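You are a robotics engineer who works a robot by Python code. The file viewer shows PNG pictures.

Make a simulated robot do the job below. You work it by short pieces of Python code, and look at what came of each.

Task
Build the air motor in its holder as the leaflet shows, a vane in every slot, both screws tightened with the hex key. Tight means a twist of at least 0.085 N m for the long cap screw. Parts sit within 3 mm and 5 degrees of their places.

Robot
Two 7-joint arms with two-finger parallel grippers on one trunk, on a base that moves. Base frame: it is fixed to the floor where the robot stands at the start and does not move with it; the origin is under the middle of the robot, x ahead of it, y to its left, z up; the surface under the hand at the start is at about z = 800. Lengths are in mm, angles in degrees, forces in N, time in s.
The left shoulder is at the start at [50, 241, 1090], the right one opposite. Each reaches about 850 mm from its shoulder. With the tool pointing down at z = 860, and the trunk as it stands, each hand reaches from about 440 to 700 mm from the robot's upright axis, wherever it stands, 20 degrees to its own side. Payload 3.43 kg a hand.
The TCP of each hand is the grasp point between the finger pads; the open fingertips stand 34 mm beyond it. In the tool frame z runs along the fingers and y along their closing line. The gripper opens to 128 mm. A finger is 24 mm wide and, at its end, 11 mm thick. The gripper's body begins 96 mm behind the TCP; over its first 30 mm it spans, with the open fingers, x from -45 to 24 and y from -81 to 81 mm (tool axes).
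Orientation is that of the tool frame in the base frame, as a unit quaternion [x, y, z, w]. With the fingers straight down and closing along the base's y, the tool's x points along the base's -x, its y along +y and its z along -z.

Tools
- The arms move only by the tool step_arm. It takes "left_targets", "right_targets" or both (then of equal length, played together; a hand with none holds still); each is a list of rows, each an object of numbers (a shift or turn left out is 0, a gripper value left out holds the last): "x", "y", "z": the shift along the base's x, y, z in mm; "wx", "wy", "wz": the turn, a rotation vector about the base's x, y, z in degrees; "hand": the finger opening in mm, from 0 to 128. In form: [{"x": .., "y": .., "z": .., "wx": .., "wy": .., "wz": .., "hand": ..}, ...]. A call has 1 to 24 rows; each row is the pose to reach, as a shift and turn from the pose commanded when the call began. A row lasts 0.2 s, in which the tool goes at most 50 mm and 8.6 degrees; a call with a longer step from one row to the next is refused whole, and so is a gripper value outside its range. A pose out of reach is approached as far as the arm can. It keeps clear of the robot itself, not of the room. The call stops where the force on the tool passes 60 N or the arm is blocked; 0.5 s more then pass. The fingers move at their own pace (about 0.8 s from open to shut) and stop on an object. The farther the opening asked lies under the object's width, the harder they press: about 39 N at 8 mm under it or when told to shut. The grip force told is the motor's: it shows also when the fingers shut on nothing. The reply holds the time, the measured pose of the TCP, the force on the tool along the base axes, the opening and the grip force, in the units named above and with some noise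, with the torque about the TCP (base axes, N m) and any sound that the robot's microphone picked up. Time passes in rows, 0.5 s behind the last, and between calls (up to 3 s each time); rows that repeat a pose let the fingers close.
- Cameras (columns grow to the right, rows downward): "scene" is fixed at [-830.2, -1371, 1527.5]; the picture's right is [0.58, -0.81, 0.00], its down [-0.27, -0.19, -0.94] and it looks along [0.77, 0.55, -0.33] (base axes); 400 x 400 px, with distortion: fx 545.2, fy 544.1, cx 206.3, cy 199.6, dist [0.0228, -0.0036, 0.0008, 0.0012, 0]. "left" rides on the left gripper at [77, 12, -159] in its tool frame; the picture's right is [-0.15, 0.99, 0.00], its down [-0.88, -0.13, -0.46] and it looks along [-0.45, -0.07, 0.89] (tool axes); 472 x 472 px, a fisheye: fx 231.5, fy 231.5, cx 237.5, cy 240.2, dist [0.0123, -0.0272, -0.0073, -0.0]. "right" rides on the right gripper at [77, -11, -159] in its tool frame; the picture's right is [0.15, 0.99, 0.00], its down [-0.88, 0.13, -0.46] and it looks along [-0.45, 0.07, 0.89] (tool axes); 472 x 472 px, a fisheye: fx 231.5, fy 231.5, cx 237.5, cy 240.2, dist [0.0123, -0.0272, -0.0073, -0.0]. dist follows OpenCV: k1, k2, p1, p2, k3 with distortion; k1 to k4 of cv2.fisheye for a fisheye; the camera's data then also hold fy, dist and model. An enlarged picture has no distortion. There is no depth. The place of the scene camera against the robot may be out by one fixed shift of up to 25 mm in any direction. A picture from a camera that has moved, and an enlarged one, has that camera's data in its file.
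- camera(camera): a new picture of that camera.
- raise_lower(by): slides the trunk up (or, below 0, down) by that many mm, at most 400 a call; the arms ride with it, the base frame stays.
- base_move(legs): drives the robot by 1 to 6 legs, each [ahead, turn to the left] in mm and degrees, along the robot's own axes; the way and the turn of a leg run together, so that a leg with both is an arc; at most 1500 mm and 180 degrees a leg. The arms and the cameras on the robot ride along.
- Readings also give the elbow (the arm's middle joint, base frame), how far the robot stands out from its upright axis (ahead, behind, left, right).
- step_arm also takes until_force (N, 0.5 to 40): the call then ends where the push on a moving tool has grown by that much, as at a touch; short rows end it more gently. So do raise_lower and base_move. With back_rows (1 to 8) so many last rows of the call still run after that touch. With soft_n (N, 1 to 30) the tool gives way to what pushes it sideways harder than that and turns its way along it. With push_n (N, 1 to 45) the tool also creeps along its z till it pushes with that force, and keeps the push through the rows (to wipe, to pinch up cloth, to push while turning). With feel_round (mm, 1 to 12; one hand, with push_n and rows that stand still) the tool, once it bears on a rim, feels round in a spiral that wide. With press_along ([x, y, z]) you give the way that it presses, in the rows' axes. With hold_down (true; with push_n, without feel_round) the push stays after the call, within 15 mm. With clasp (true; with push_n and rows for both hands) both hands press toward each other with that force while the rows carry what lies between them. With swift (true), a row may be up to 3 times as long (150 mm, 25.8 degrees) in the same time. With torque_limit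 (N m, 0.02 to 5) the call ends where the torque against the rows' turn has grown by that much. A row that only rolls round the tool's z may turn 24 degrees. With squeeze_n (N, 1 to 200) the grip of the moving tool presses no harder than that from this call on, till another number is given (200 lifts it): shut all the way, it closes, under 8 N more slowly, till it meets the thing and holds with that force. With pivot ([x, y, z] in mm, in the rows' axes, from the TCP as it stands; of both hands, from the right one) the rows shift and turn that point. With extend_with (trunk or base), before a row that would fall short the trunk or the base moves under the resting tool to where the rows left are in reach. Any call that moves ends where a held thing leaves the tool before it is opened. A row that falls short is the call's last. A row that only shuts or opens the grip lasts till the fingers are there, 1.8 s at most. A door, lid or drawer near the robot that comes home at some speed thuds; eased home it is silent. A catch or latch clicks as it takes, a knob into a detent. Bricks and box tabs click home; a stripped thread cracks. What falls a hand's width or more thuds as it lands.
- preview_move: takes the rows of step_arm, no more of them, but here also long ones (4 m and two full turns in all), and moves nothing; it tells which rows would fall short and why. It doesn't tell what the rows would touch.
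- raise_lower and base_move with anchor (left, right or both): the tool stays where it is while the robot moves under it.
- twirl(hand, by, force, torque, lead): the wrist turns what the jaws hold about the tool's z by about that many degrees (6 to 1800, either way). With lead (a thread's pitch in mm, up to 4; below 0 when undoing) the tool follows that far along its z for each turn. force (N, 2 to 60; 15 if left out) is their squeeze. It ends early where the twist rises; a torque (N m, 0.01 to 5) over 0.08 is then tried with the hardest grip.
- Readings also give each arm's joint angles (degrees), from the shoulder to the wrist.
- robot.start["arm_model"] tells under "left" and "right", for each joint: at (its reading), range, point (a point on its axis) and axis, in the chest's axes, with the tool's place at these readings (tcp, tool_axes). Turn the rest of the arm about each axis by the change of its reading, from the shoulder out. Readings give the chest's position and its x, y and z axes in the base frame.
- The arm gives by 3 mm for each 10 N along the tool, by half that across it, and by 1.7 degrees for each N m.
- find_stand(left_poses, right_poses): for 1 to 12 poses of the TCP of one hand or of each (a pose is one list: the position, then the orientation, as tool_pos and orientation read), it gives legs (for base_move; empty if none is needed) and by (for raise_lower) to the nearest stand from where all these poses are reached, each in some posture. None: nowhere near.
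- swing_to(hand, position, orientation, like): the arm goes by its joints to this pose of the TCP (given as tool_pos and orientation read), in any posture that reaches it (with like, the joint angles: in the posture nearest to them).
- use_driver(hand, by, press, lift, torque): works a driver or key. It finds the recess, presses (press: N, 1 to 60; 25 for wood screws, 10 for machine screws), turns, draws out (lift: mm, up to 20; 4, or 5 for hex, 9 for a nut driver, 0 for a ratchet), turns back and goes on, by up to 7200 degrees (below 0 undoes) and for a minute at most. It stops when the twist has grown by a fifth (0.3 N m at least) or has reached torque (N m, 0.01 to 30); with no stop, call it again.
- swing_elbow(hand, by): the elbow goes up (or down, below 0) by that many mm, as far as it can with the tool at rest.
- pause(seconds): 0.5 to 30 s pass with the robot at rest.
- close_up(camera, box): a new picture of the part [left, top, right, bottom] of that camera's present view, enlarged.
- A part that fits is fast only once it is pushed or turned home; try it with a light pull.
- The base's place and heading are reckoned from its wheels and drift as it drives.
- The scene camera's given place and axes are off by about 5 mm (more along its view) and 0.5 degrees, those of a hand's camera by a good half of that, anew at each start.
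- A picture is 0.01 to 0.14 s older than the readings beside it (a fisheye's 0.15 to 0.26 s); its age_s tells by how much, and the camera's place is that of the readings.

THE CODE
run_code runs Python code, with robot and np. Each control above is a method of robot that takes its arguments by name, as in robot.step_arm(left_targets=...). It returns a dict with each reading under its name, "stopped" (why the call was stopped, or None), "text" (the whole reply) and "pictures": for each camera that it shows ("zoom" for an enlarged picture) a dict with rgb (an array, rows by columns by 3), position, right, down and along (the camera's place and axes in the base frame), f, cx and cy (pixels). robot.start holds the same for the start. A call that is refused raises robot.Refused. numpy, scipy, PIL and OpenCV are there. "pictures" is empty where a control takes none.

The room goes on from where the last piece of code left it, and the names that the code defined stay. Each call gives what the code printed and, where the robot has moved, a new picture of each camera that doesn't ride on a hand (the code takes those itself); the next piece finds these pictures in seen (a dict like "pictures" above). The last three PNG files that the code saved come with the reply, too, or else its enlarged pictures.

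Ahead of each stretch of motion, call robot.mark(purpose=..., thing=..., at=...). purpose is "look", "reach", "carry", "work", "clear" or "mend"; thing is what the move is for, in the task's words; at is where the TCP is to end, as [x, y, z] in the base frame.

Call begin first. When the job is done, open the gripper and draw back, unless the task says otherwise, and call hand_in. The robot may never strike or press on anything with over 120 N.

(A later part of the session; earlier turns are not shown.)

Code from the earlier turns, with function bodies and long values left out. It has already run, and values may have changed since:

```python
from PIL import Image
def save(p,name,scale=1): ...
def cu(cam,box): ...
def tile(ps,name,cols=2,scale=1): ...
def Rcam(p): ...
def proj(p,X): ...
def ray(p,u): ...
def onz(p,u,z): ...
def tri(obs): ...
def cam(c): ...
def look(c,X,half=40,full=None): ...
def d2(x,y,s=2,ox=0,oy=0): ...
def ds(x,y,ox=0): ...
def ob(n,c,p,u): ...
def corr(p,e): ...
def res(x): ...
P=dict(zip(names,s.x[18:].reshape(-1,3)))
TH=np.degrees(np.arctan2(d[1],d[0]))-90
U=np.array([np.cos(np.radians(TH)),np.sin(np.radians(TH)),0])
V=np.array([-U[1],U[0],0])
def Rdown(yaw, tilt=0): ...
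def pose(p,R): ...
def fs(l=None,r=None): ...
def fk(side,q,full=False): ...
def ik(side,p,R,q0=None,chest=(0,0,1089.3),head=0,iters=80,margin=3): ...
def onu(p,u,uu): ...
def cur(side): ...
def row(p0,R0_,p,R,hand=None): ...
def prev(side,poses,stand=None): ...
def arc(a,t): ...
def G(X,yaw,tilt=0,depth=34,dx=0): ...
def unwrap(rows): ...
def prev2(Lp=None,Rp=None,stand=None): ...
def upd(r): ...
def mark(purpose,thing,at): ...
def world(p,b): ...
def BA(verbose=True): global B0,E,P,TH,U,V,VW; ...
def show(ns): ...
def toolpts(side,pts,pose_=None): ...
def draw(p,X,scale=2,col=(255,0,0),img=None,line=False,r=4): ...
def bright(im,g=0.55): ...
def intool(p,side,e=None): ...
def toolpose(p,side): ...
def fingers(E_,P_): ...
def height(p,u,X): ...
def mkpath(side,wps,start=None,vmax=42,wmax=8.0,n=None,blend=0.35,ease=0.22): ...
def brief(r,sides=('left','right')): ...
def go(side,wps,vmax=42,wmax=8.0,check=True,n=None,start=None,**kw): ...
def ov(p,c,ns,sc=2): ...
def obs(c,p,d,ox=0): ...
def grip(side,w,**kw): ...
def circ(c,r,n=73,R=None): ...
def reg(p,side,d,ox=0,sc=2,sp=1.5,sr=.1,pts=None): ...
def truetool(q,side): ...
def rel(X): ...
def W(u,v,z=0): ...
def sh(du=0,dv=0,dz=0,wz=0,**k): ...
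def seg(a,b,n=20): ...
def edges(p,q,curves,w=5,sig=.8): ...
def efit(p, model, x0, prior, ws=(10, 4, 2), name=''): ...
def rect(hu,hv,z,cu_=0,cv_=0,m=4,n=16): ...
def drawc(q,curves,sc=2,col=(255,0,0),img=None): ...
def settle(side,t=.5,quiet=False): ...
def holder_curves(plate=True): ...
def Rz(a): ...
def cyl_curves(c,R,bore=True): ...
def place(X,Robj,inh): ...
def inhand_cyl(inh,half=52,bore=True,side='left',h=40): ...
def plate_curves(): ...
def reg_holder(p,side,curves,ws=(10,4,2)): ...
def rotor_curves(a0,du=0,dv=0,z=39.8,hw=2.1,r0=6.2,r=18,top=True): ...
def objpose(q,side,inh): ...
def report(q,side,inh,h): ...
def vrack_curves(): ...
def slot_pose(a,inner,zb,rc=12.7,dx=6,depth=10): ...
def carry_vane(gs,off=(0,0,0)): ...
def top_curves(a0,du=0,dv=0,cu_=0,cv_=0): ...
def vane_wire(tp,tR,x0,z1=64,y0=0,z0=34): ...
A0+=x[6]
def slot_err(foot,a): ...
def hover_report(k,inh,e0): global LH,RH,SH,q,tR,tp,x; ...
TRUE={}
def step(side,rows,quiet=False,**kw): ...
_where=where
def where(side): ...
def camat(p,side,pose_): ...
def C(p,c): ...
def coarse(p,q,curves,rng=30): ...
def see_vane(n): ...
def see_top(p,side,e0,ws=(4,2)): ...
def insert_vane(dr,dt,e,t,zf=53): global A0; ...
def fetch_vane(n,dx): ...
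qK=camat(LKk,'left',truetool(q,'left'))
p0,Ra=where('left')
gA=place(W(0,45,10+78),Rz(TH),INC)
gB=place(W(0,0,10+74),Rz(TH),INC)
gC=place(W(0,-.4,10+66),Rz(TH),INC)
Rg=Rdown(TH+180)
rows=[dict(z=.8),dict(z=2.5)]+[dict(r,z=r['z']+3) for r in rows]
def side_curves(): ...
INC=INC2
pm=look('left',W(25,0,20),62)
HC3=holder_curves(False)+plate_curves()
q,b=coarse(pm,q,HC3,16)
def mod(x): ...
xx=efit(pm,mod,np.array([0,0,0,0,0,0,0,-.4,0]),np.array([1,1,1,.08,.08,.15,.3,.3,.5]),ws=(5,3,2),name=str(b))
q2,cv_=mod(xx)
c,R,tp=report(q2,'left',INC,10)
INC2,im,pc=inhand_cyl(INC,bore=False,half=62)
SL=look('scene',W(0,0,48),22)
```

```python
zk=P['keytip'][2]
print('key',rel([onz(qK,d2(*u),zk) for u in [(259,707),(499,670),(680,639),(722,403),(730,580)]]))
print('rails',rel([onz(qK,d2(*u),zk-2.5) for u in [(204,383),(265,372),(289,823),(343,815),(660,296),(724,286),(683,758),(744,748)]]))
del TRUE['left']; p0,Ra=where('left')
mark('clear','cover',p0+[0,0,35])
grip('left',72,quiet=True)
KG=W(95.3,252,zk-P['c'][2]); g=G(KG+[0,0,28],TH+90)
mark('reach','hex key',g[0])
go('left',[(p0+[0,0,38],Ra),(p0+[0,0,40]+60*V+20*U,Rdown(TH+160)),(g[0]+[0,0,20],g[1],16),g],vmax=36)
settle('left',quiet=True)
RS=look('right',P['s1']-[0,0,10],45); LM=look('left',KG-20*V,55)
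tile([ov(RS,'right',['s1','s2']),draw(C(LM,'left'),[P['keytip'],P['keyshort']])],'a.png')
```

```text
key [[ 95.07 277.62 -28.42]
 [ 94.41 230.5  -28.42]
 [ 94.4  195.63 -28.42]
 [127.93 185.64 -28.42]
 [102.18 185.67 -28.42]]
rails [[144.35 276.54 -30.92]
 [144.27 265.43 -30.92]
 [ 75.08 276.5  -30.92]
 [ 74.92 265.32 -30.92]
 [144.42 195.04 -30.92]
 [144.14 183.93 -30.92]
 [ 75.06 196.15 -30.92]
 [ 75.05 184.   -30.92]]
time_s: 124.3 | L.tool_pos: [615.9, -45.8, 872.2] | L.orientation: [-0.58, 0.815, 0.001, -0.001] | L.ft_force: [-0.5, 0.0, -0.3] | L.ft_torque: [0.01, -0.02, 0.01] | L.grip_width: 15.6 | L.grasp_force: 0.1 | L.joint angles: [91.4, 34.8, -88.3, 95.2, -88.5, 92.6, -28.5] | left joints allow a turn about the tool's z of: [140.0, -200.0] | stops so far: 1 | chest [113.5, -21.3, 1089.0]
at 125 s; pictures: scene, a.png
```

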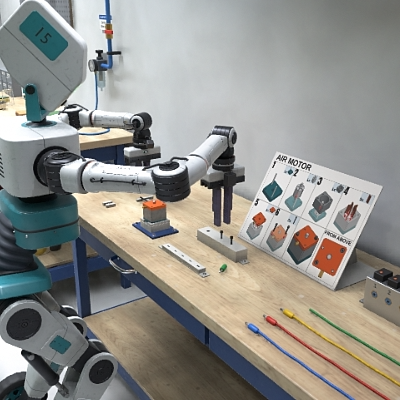

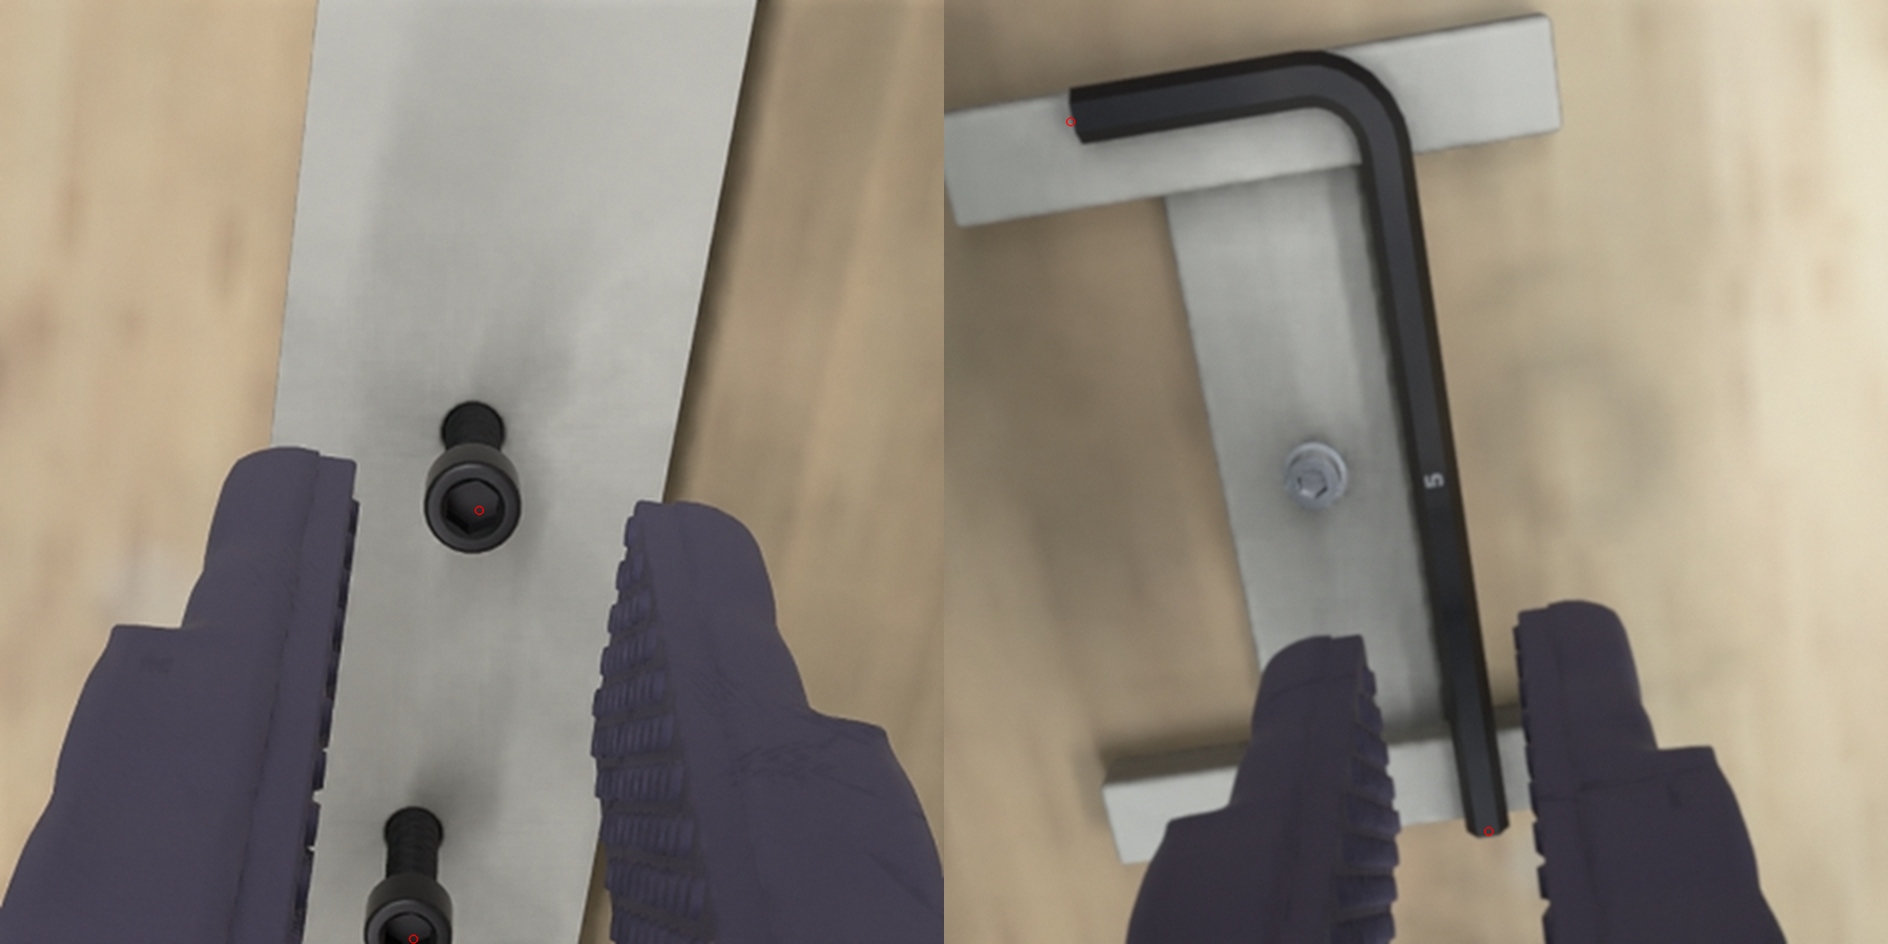

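```python
LEFTS=['s1','s2']; zr2=rel(P['rc1'])[2]
def srack_curves():
    cv_=[seg(W(u,-345,zr2),W(u,-155,zr2),60) for u in (rel(P['rc1'])[0],rel(P['rc2'])[0])]
    for n in LEFTS: cv_+=[circ(P[n]-[0,0,.5],5,33)]
    for n in ['s1','s2']: cv_+=[circ(W(*rel(P[n])[:2],zr2),3.6,25)]
    return cv_
def see_screw(n):
    p=look('right',P[n]-[0,0,10],45); q0=C(p,'right'); cv_=srack_curves(); q0,b=coarse(p,q0,cv_,16)
    x=efit(p,lambda x:(corr(q0,x),cv_),np.zeros(6),np.array([1,1,.7,.05,.05,.1]),ws=(4,2),name='rack %s'%(b,)); q=corr(q0,x)
    return truetool(q,'right'),drawc(q,cv_)
(tp,tR),im=see_screw('s1'); print(rel(tp),rel(where('right')[0]),rel(_where('right')[0]))
TRUE['right']=(tp,_where('right')[1])
g=G(P['s1'],TH-90,0,29.6)
mark('reach','screw',g[0])
go('right',[g+(20,)],vmax=20,quiet=True); settle('right',quiet=True)
(tp,tR),im2=see_screw('s1'); print('err',rel(tp)-rel(g[0]))
tile([im,im2],'a.png'); save(look('scene',P['s1'],22),'b.png',2.3)
```

```text
fit rack (-4, -1) [-0.19 -0.13  0.39 -0.01 -0.01  0.01] inl 115 / 236 med 0.29
[  90.31 -250.41   77.4 ] [  89.61 -250.23   77.7 ] [  90.09 -250.94   77.58]
fit rack (3, 3) [-0.05  0.08  0.19 -0.01 -0.01  0.02] inl 84 / 236 med 0.29
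err [-0.71  0.24 -0.39]
at 126 s; pictures: scene, a.png, b.png
```

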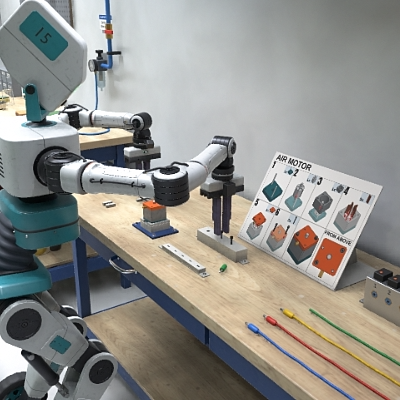

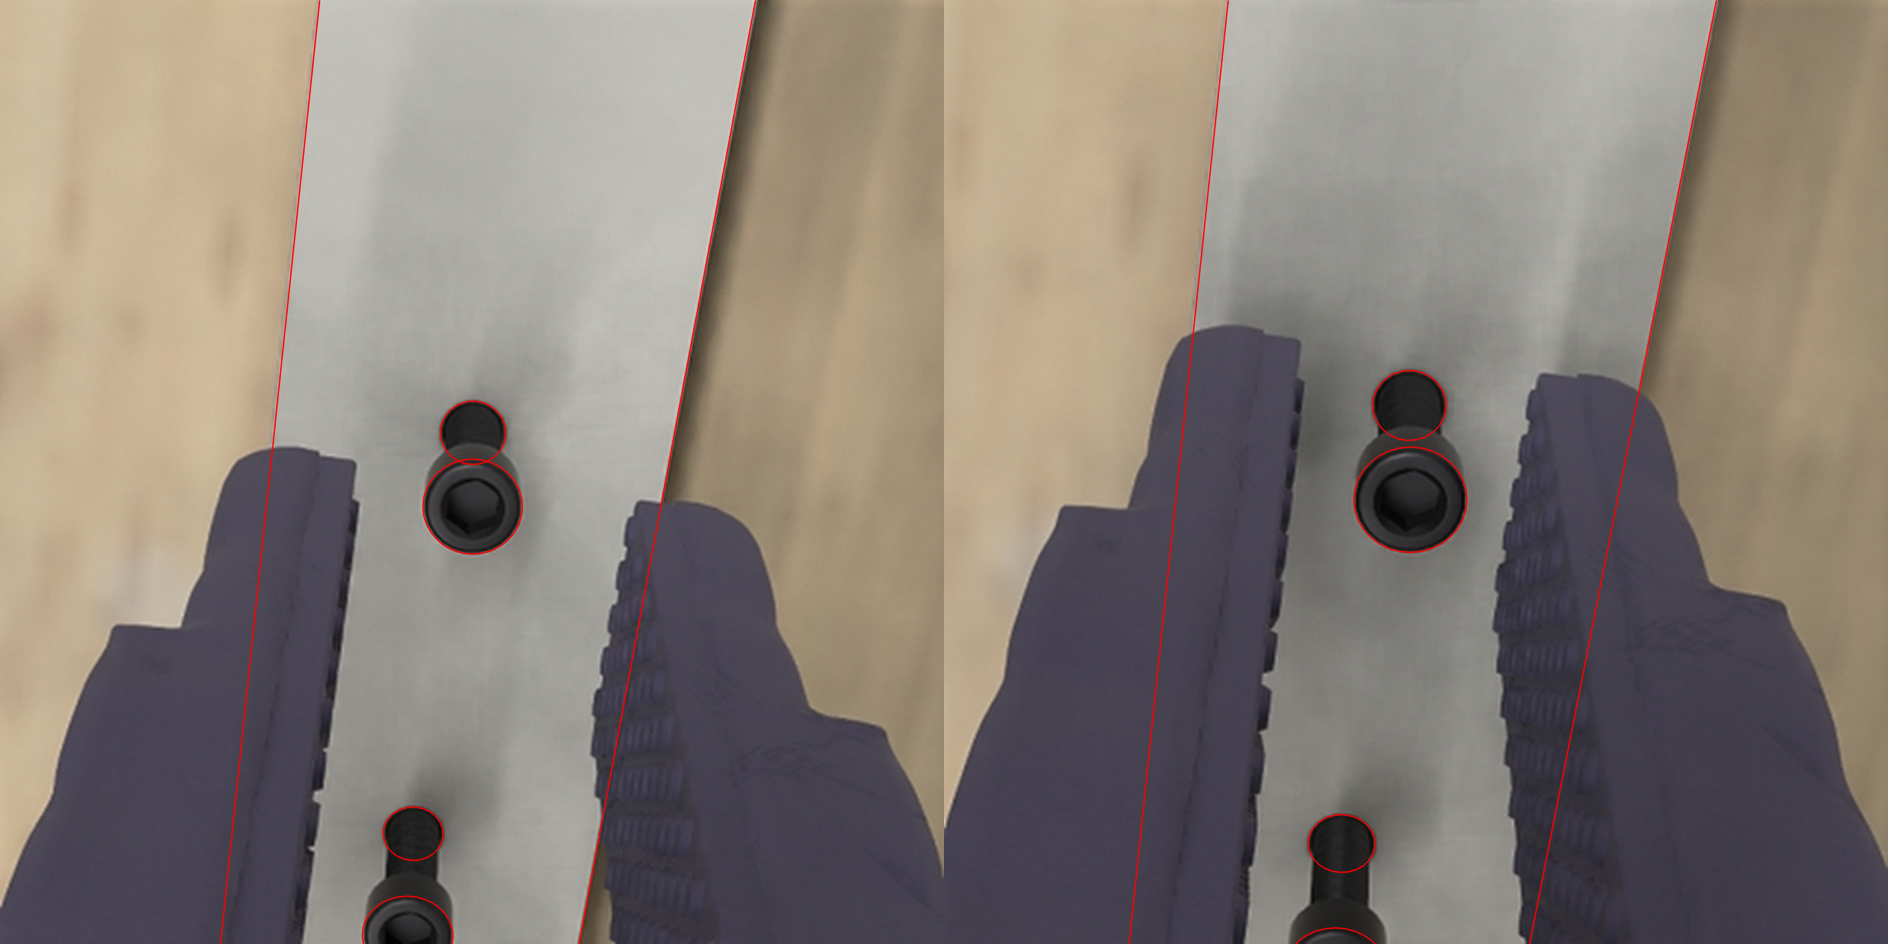

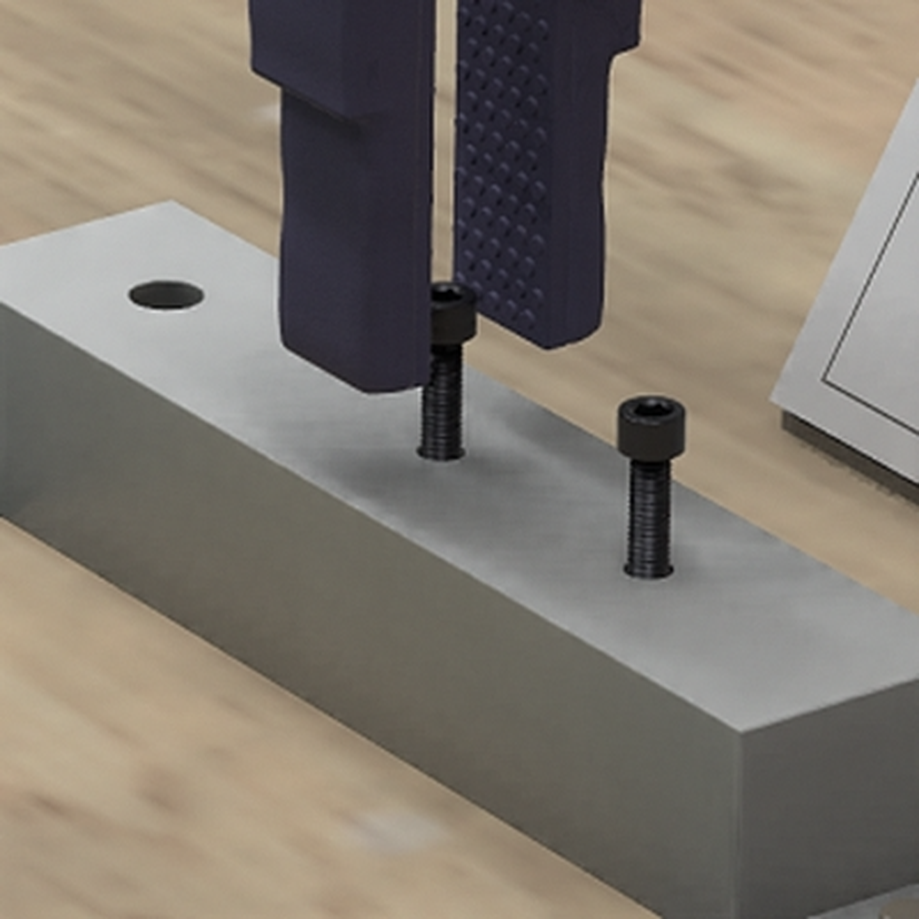

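```python
TRUE['right']=(tp,g[1])
step('right',[sh(.5,-.1,0),sh(.5,-.1,0,hand=0.)]); LEFTS.remove('s1')
HOLE={1:np.array([-21.2,20.8]),2:np.array([21.2,-20.8])}
def carry_screw(k,ztop):
    p0,Ra=where('right'); g=G(W(*HOLE[k],ztop),TH-90,0,29.3); d=(p0-g[0])*[1,1,0]; d/=np.linalg.norm(d)
    mark('carry','screw',W(*HOLE[k],90))
    go('right',[(p0+[0,0,62],g[1]),(g[0]+60*d+[0,0,20],g[1]),(g[0]+[0,0,16],g[1]),g],vmax=28,quiet=True); settle('right')
carry_screw(1,122)
def cover_curves(): return cyl_curves(W(0,0,50),Rz(TH+.5),False)[:4]+cyl_curves(W(0,0,50),Rz(TH+.5),False)[5:]
def see_cover(side='right',at=(0,0,55),half=50,rng=20):
    p=look(side,W(*at),half); q0=C(p,side); cv_=cover_curves(); q0,b=coarse(p,q0,cv_,rng)
    x=efit(p,lambda x:(corr(q0,x),cv_),np.zeros(6),np.array([1.5,1.5,1.5,.08,.08,.4]),ws=(5,3,2),name='cover %s'%(b,)); return corr(q0,x)
q=see_cover(at=(-8,8,60)); tp,tR=truetool(q,'right'); print(rel(tp),rel(where('right')[0]))
def screw_wire(tp,tR,L=60): return [circ(tp+tR.apply([0,0,29.8]),5,25,tR),circ(tp+tR.apply([0,0,29.3+L]),3,25,tR)]
SN=look('scene',W(-10,10,80),25)
tile([drawc(q,cover_curves()+screw_wire(tp,tR)),bright(np.array(Image.fromarray(q['rgb']).resize((944,944),Image.LANCZOS)))],'a.png'); save(drawc(C(SN,'scene'),cover_curves()+screw_wire(tp,tR),2.5),'b.png')
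```

```text
time_s: 127.2 | R.tool_pos: [444.8, -517.3, 887.6] | R.orientation: [0.816, 0.578, 0.001, 0.0] | R.ft_force: [0.3, -0.3, 0.7] | R.ft_torque: [-0.03, -0.02, 0.06] | R.grip_width: 8.5 | R.grasp_force: 39.0 | R.joint angles: [92.5, 59.9, -87.3, 93.2, -88.4, 94.8, -57.5] | right joints allow a turn about the tool's z of: [230.0, -110.0] | stops so far: 1 | chest [113.6, -21.2, 1089.5]
time_s: 131.6 | R.tool_pos: [429.6, -225.8, 990.5] | R.orientation: [0.816, 0.579, 0.0, 0.001] | R.ft_force: [-0.7, 0.1, -0.5] | R.mean force: [0.04, 0.08, -0.04] | R.ft_torque: [0.01, 0.0, 0.01] | R.grip_width: 8.4 | R.grasp_force: 38.8 | R.joint angles: [108.4, 29.0, -84.3, 110.3, -69.7, 97.9, -7.3] | stops so far: 1 | chest [113.6, -21.2, 1089.4]
fit cover (-2, -3) [ 0.18 -0.02 -0.1  -0.01  0.   -0.05] inl 63 / 124 med 0.14
[-20.39  20.23 151.76] [-21.2  20.8 151.3]
at 132 s; pictures: scene, a.png, b.png
```

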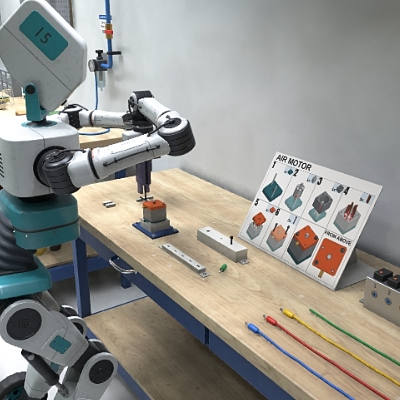

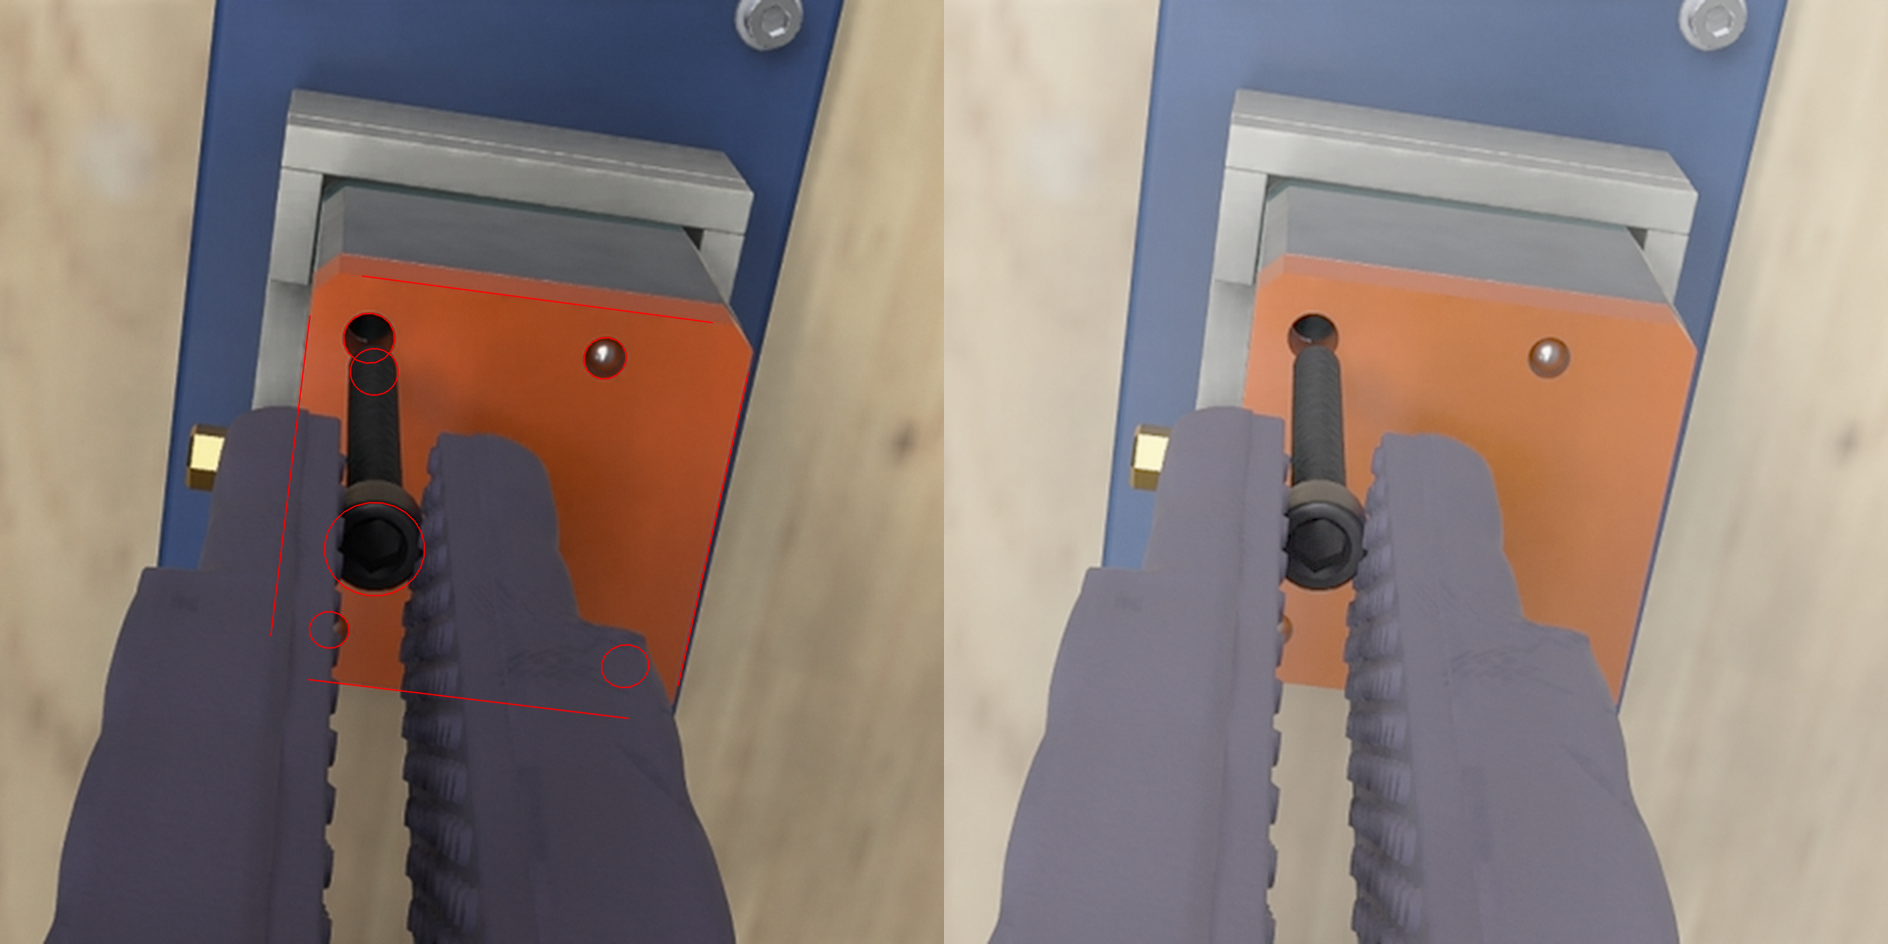

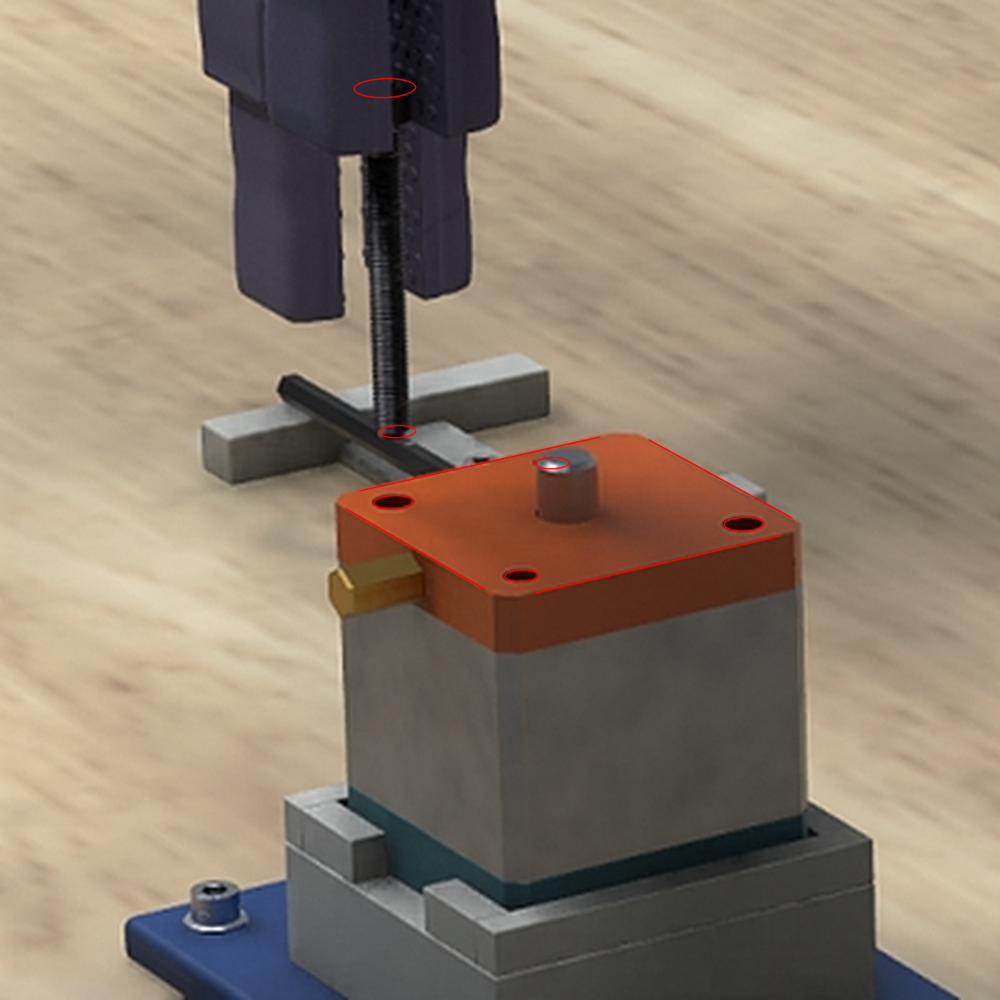

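```python
TRUE['right']=(tp,_where('right')[1])
mark('carry','screw',W(*HOLE[1],89))
zs=[-4,-8,-11,-13,-15,-19,-23,-28,-33,-38,-43,-48,-53,-57,-60,-62,-63.5,-64.5,-65.5]
r=step('right',[sh(-.7,-.3 if z>-25 else (0 if z>-40 else .2),z) for z in zs],until_force=3)
q=see_cover(at=(-12,12,55)); tp,tR=truetool(q,'right'); print(rel(tp),rel(where('right')[0]))
SN=look('scene',W(-10,10,55),22)
tile([drawc(q,cover_curves()+screw_wire(tp,tR)),bright(np.array(Image.fromarray(q['rgb']).resize((944,944),Image.LANCZOS)))],'a.png'); save(drawc(C(SN,'scene'),cover_curves()+screw_wire(tp,tR),2.5),'b.png')
```

```text
time_s: 135.8 | R.tool_pos: [429.1, -223.3, 929.2] | R.orientation: [0.816, 0.579, 0.0, 0.001] | R.ft_force: [0.5, 0.5, 0.9] | R.ft_torque: [-0.04, 0.02, -0.05] | R.grip_width: 8.4 | R.grasp_force: 38.6 | R.joint angles: [103.2, 29.8, -89.5, 114.6, -76.7, 91.7, -5.9] | right joints allow a turn about the tool's z of: [210.0, -160.0] | stops so far: 1 | stopped in row 18 (right hand): the force on the tool changed by as much as was asked; the commanded pose now lies on the row's line, as far along as the tool got | chest [113.6, -21.2, 1089.0]
fit cover (-3, -4) [-0.06 -0.03  0.21 -0.01  0.01 -0.32] inl 55 / 124 med 0.13
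[-20.96  20.28  90.16] [-21.98  21.45  90.01]
at 136 s; pictures: scene, a.png, b.png
```

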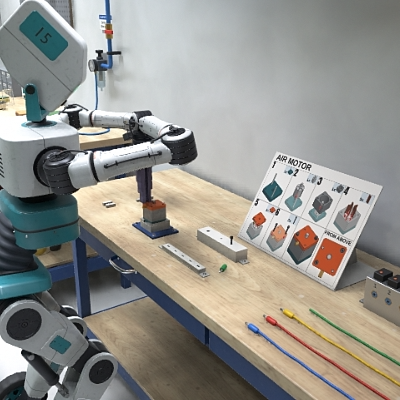

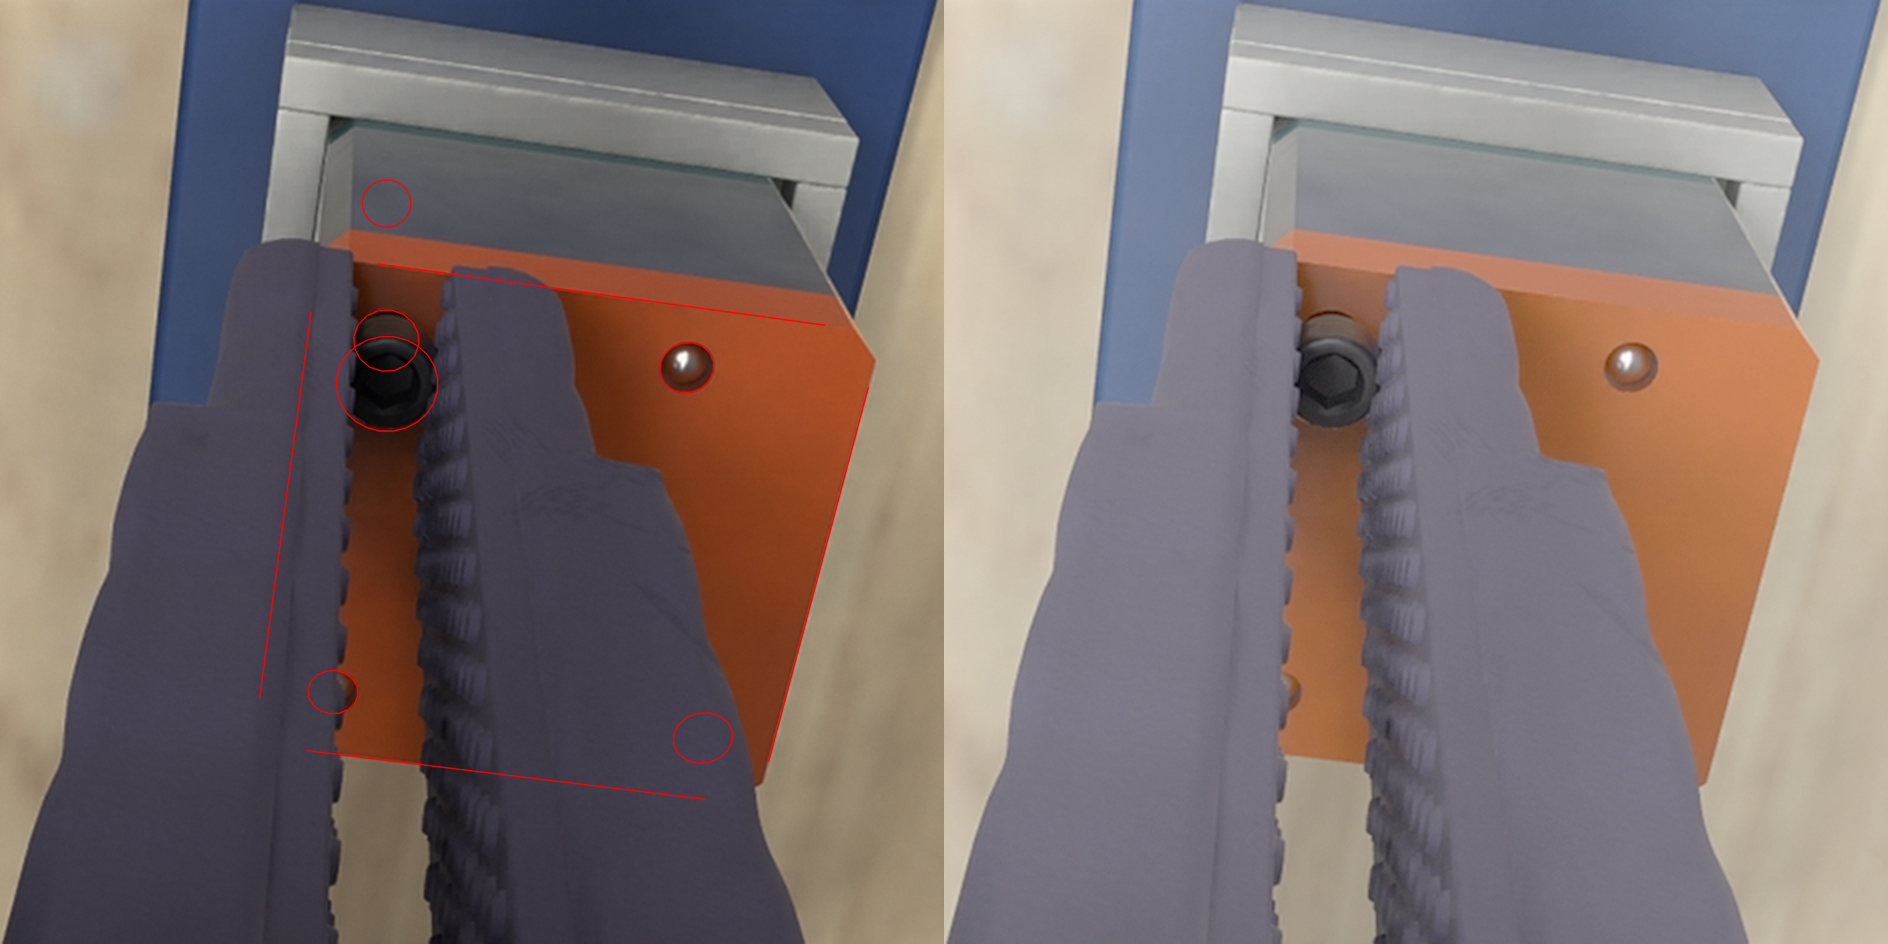

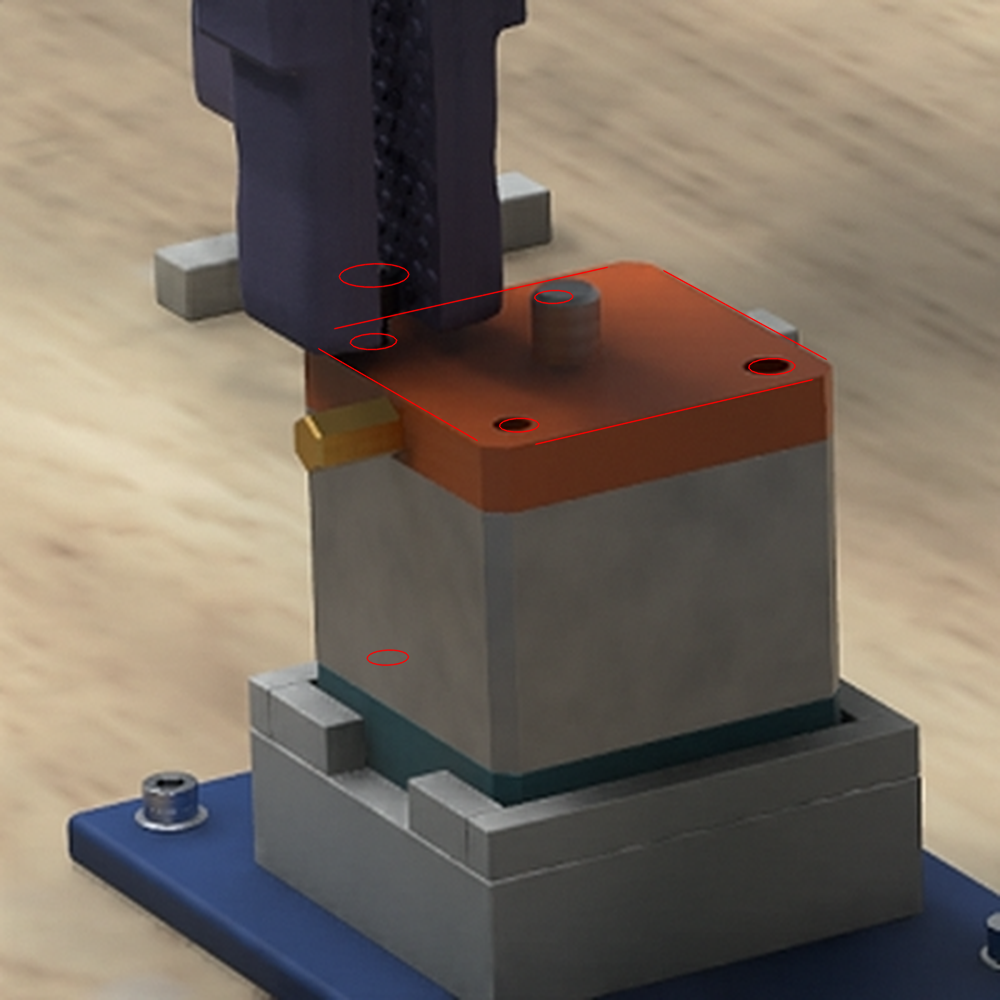

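```python
mark('work','screw',W(*HOLE[1],86))
TRUE.pop('right',None)
r=upd(robot.twirl(hand='right',by=720,force=12,torque=0.05,lead=1.0)); brief(r,('right',))
def screw_look(k,zt=56):
    global q,tp,tR,SN
    q=see_cover(at=(*(HOLE[k]*.6),55)); tp,tR=truetool(q,'right'); print('tool',rel(tp),'reading',rel(where('right')[0]))
    SN=look('scene',W(*(HOLE[k]*.5),55),22); hw=[circ(W(*HOLE[k],zt-.5),5,25)]
    tile([drawc(q,cover_curves()+hw),bright(np.array(Image.fromarray(q['rgb']).resize((944,944),Image.LANCZOS)))],'a.png'); save(drawc(C(SN,'scene'),cover_curves()+hw,2.5),'b.png')
screw_look(1,58.6)
```

```text
time_s: 163.4 | R.tool_pos: [431.4, -223.4, 927.6] | R.orientation: [-0.575, 0.818, 0.004, 0.002] | R.ft_force: [0.3, 0.7, -0.1] | R.mean force: [-0.24, -0.42, 0.63] | R.ft_torque: [-0.03, -0.01, 0.0] | R.grip_width: 16.4 | R.grasp_force: 0.0 | R.joint angles: [115.5, 28.7, -103.3, 114.4, -69.3, 80.3, 170.9] | stops so far: 1 | fingers rolled: 720.0 | strokes: 5 | chest [113.4, -21.0, 1088.5]
fit cover (6, 13) [ 0.33 -0.08 -0.31 -0.    0.02 -0.47] inl 100 / 124 med 0.15
tool [-21.04  19.98  87.27] reading [-21.69  22.52  88.31]
at 163 s; pictures: scene, a.png, b.png
```

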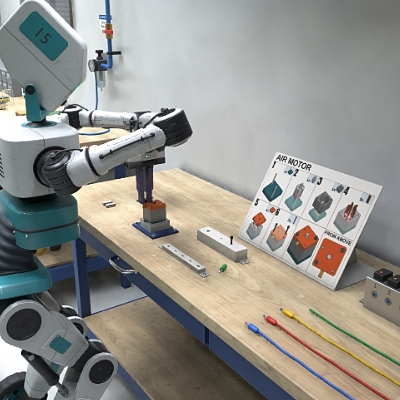

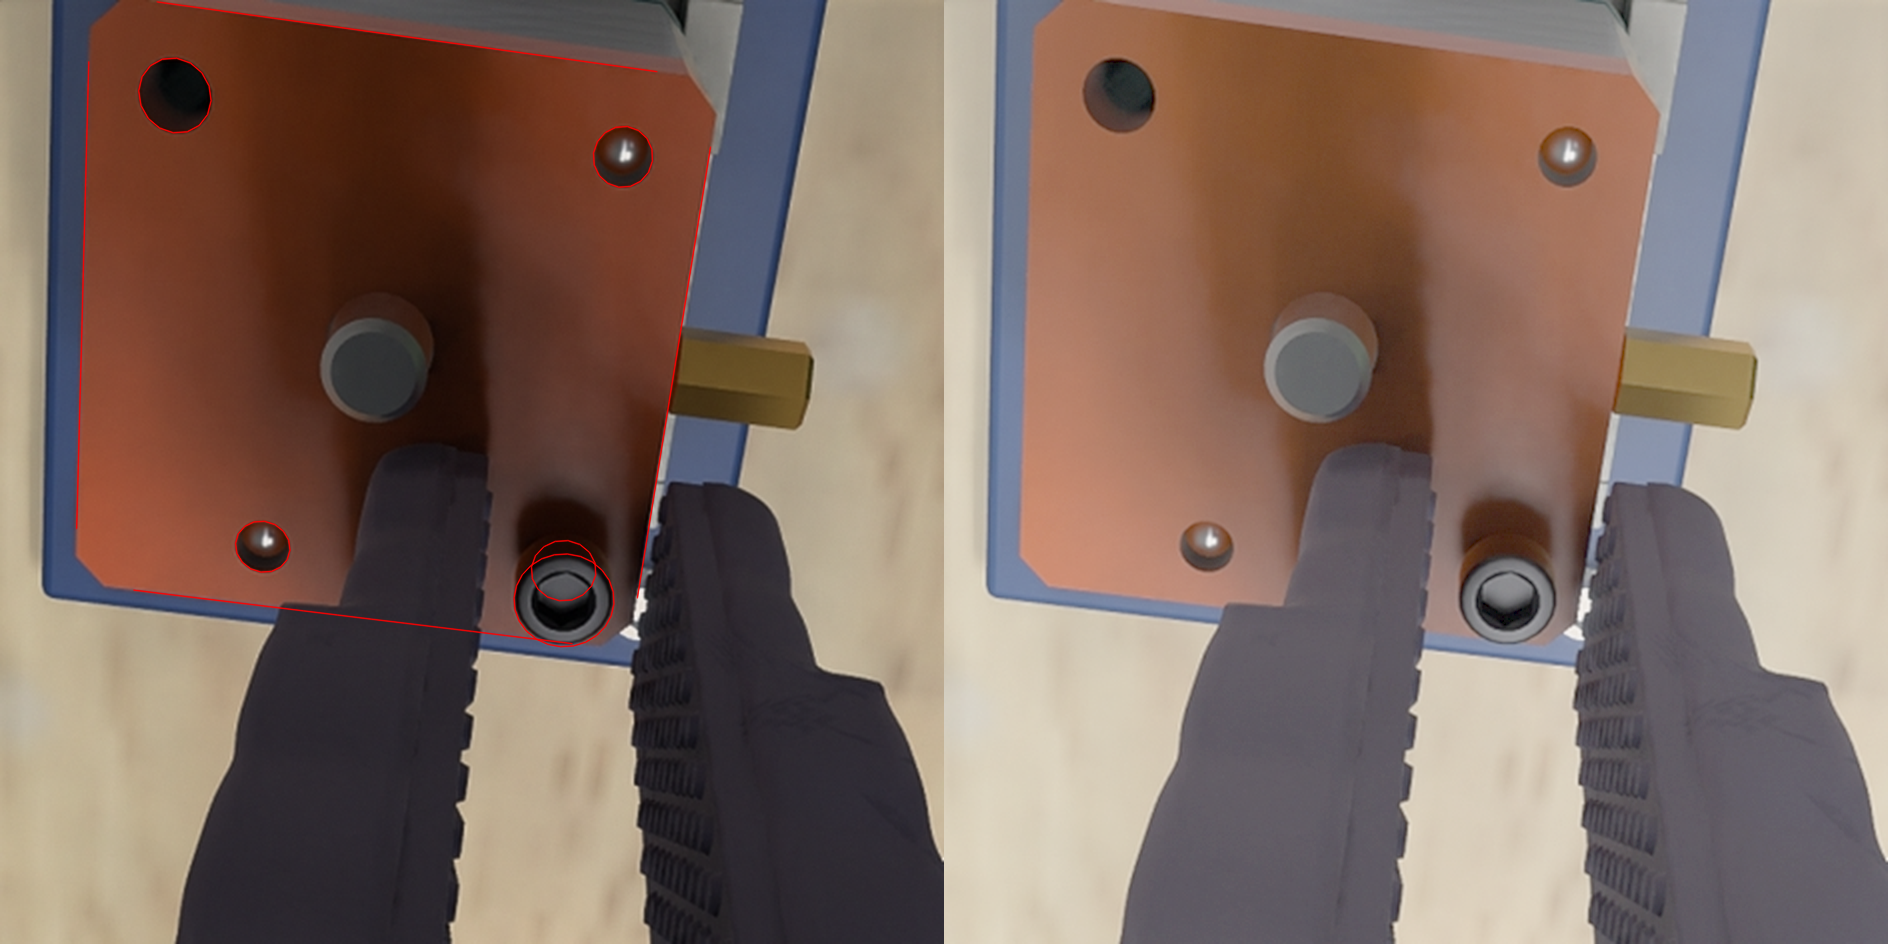

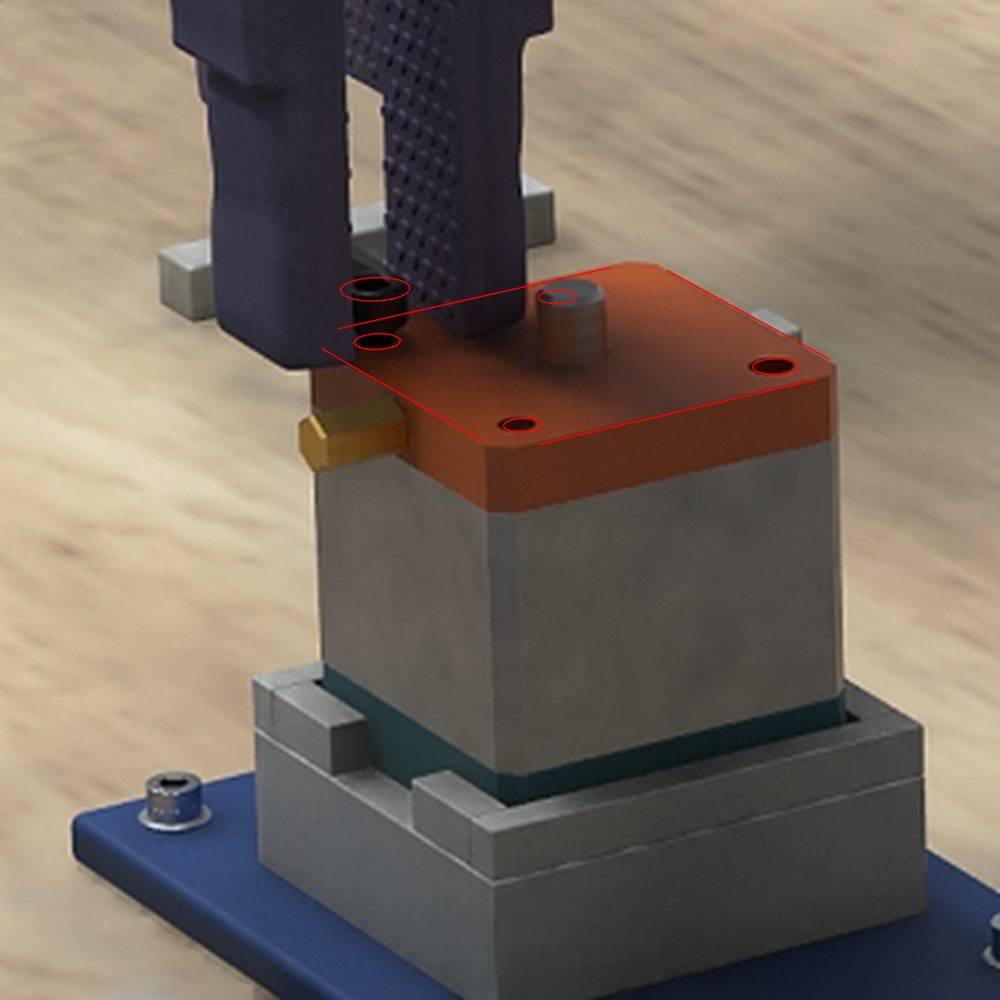

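```python
mark('work','screw',W(*HOLE[1],85.3))
r=upd(robot.twirl(hand='right',by=900,force=12,torque=0.05,lead=1.0)); brief(r,('right',))
screw_look(1,56)
```

```text
time_s: 190.4 | R.tool_pos: [430.4, -222.4, 925.8] | R.orientation: [0.712, 0.702, 0.004, -0.008] | R.ft_force: [-0.4, 0.4, -0.3] | R.mean force: [-0.12, -0.52, 0.21] | R.ft_torque: [-0.02, -0.01, -0.01] | R.grip_width: 16.4 | R.grasp_force: 0.1 | R.joint angles: [91.8, 29.2, -77.7, 114.4, -82.4, 100.6, -23.2] | stops so far: 1 | fingers rolled: 278.0 | strokes: 6 | stopped: the twist at the wrist rose to the torque asked for | chest [113.5, -21.2, 1088.5]
fit cover (-1, 3) [ 0.11  0.16  0.16  0.01  0.01 -0.28] inl 32 / 124 med 0.23
tool [-21.14  21.82  87.1 ] reading [-21.43  22.01  87.26]
at 190 s; pictures: scene, a.png, b.png
```

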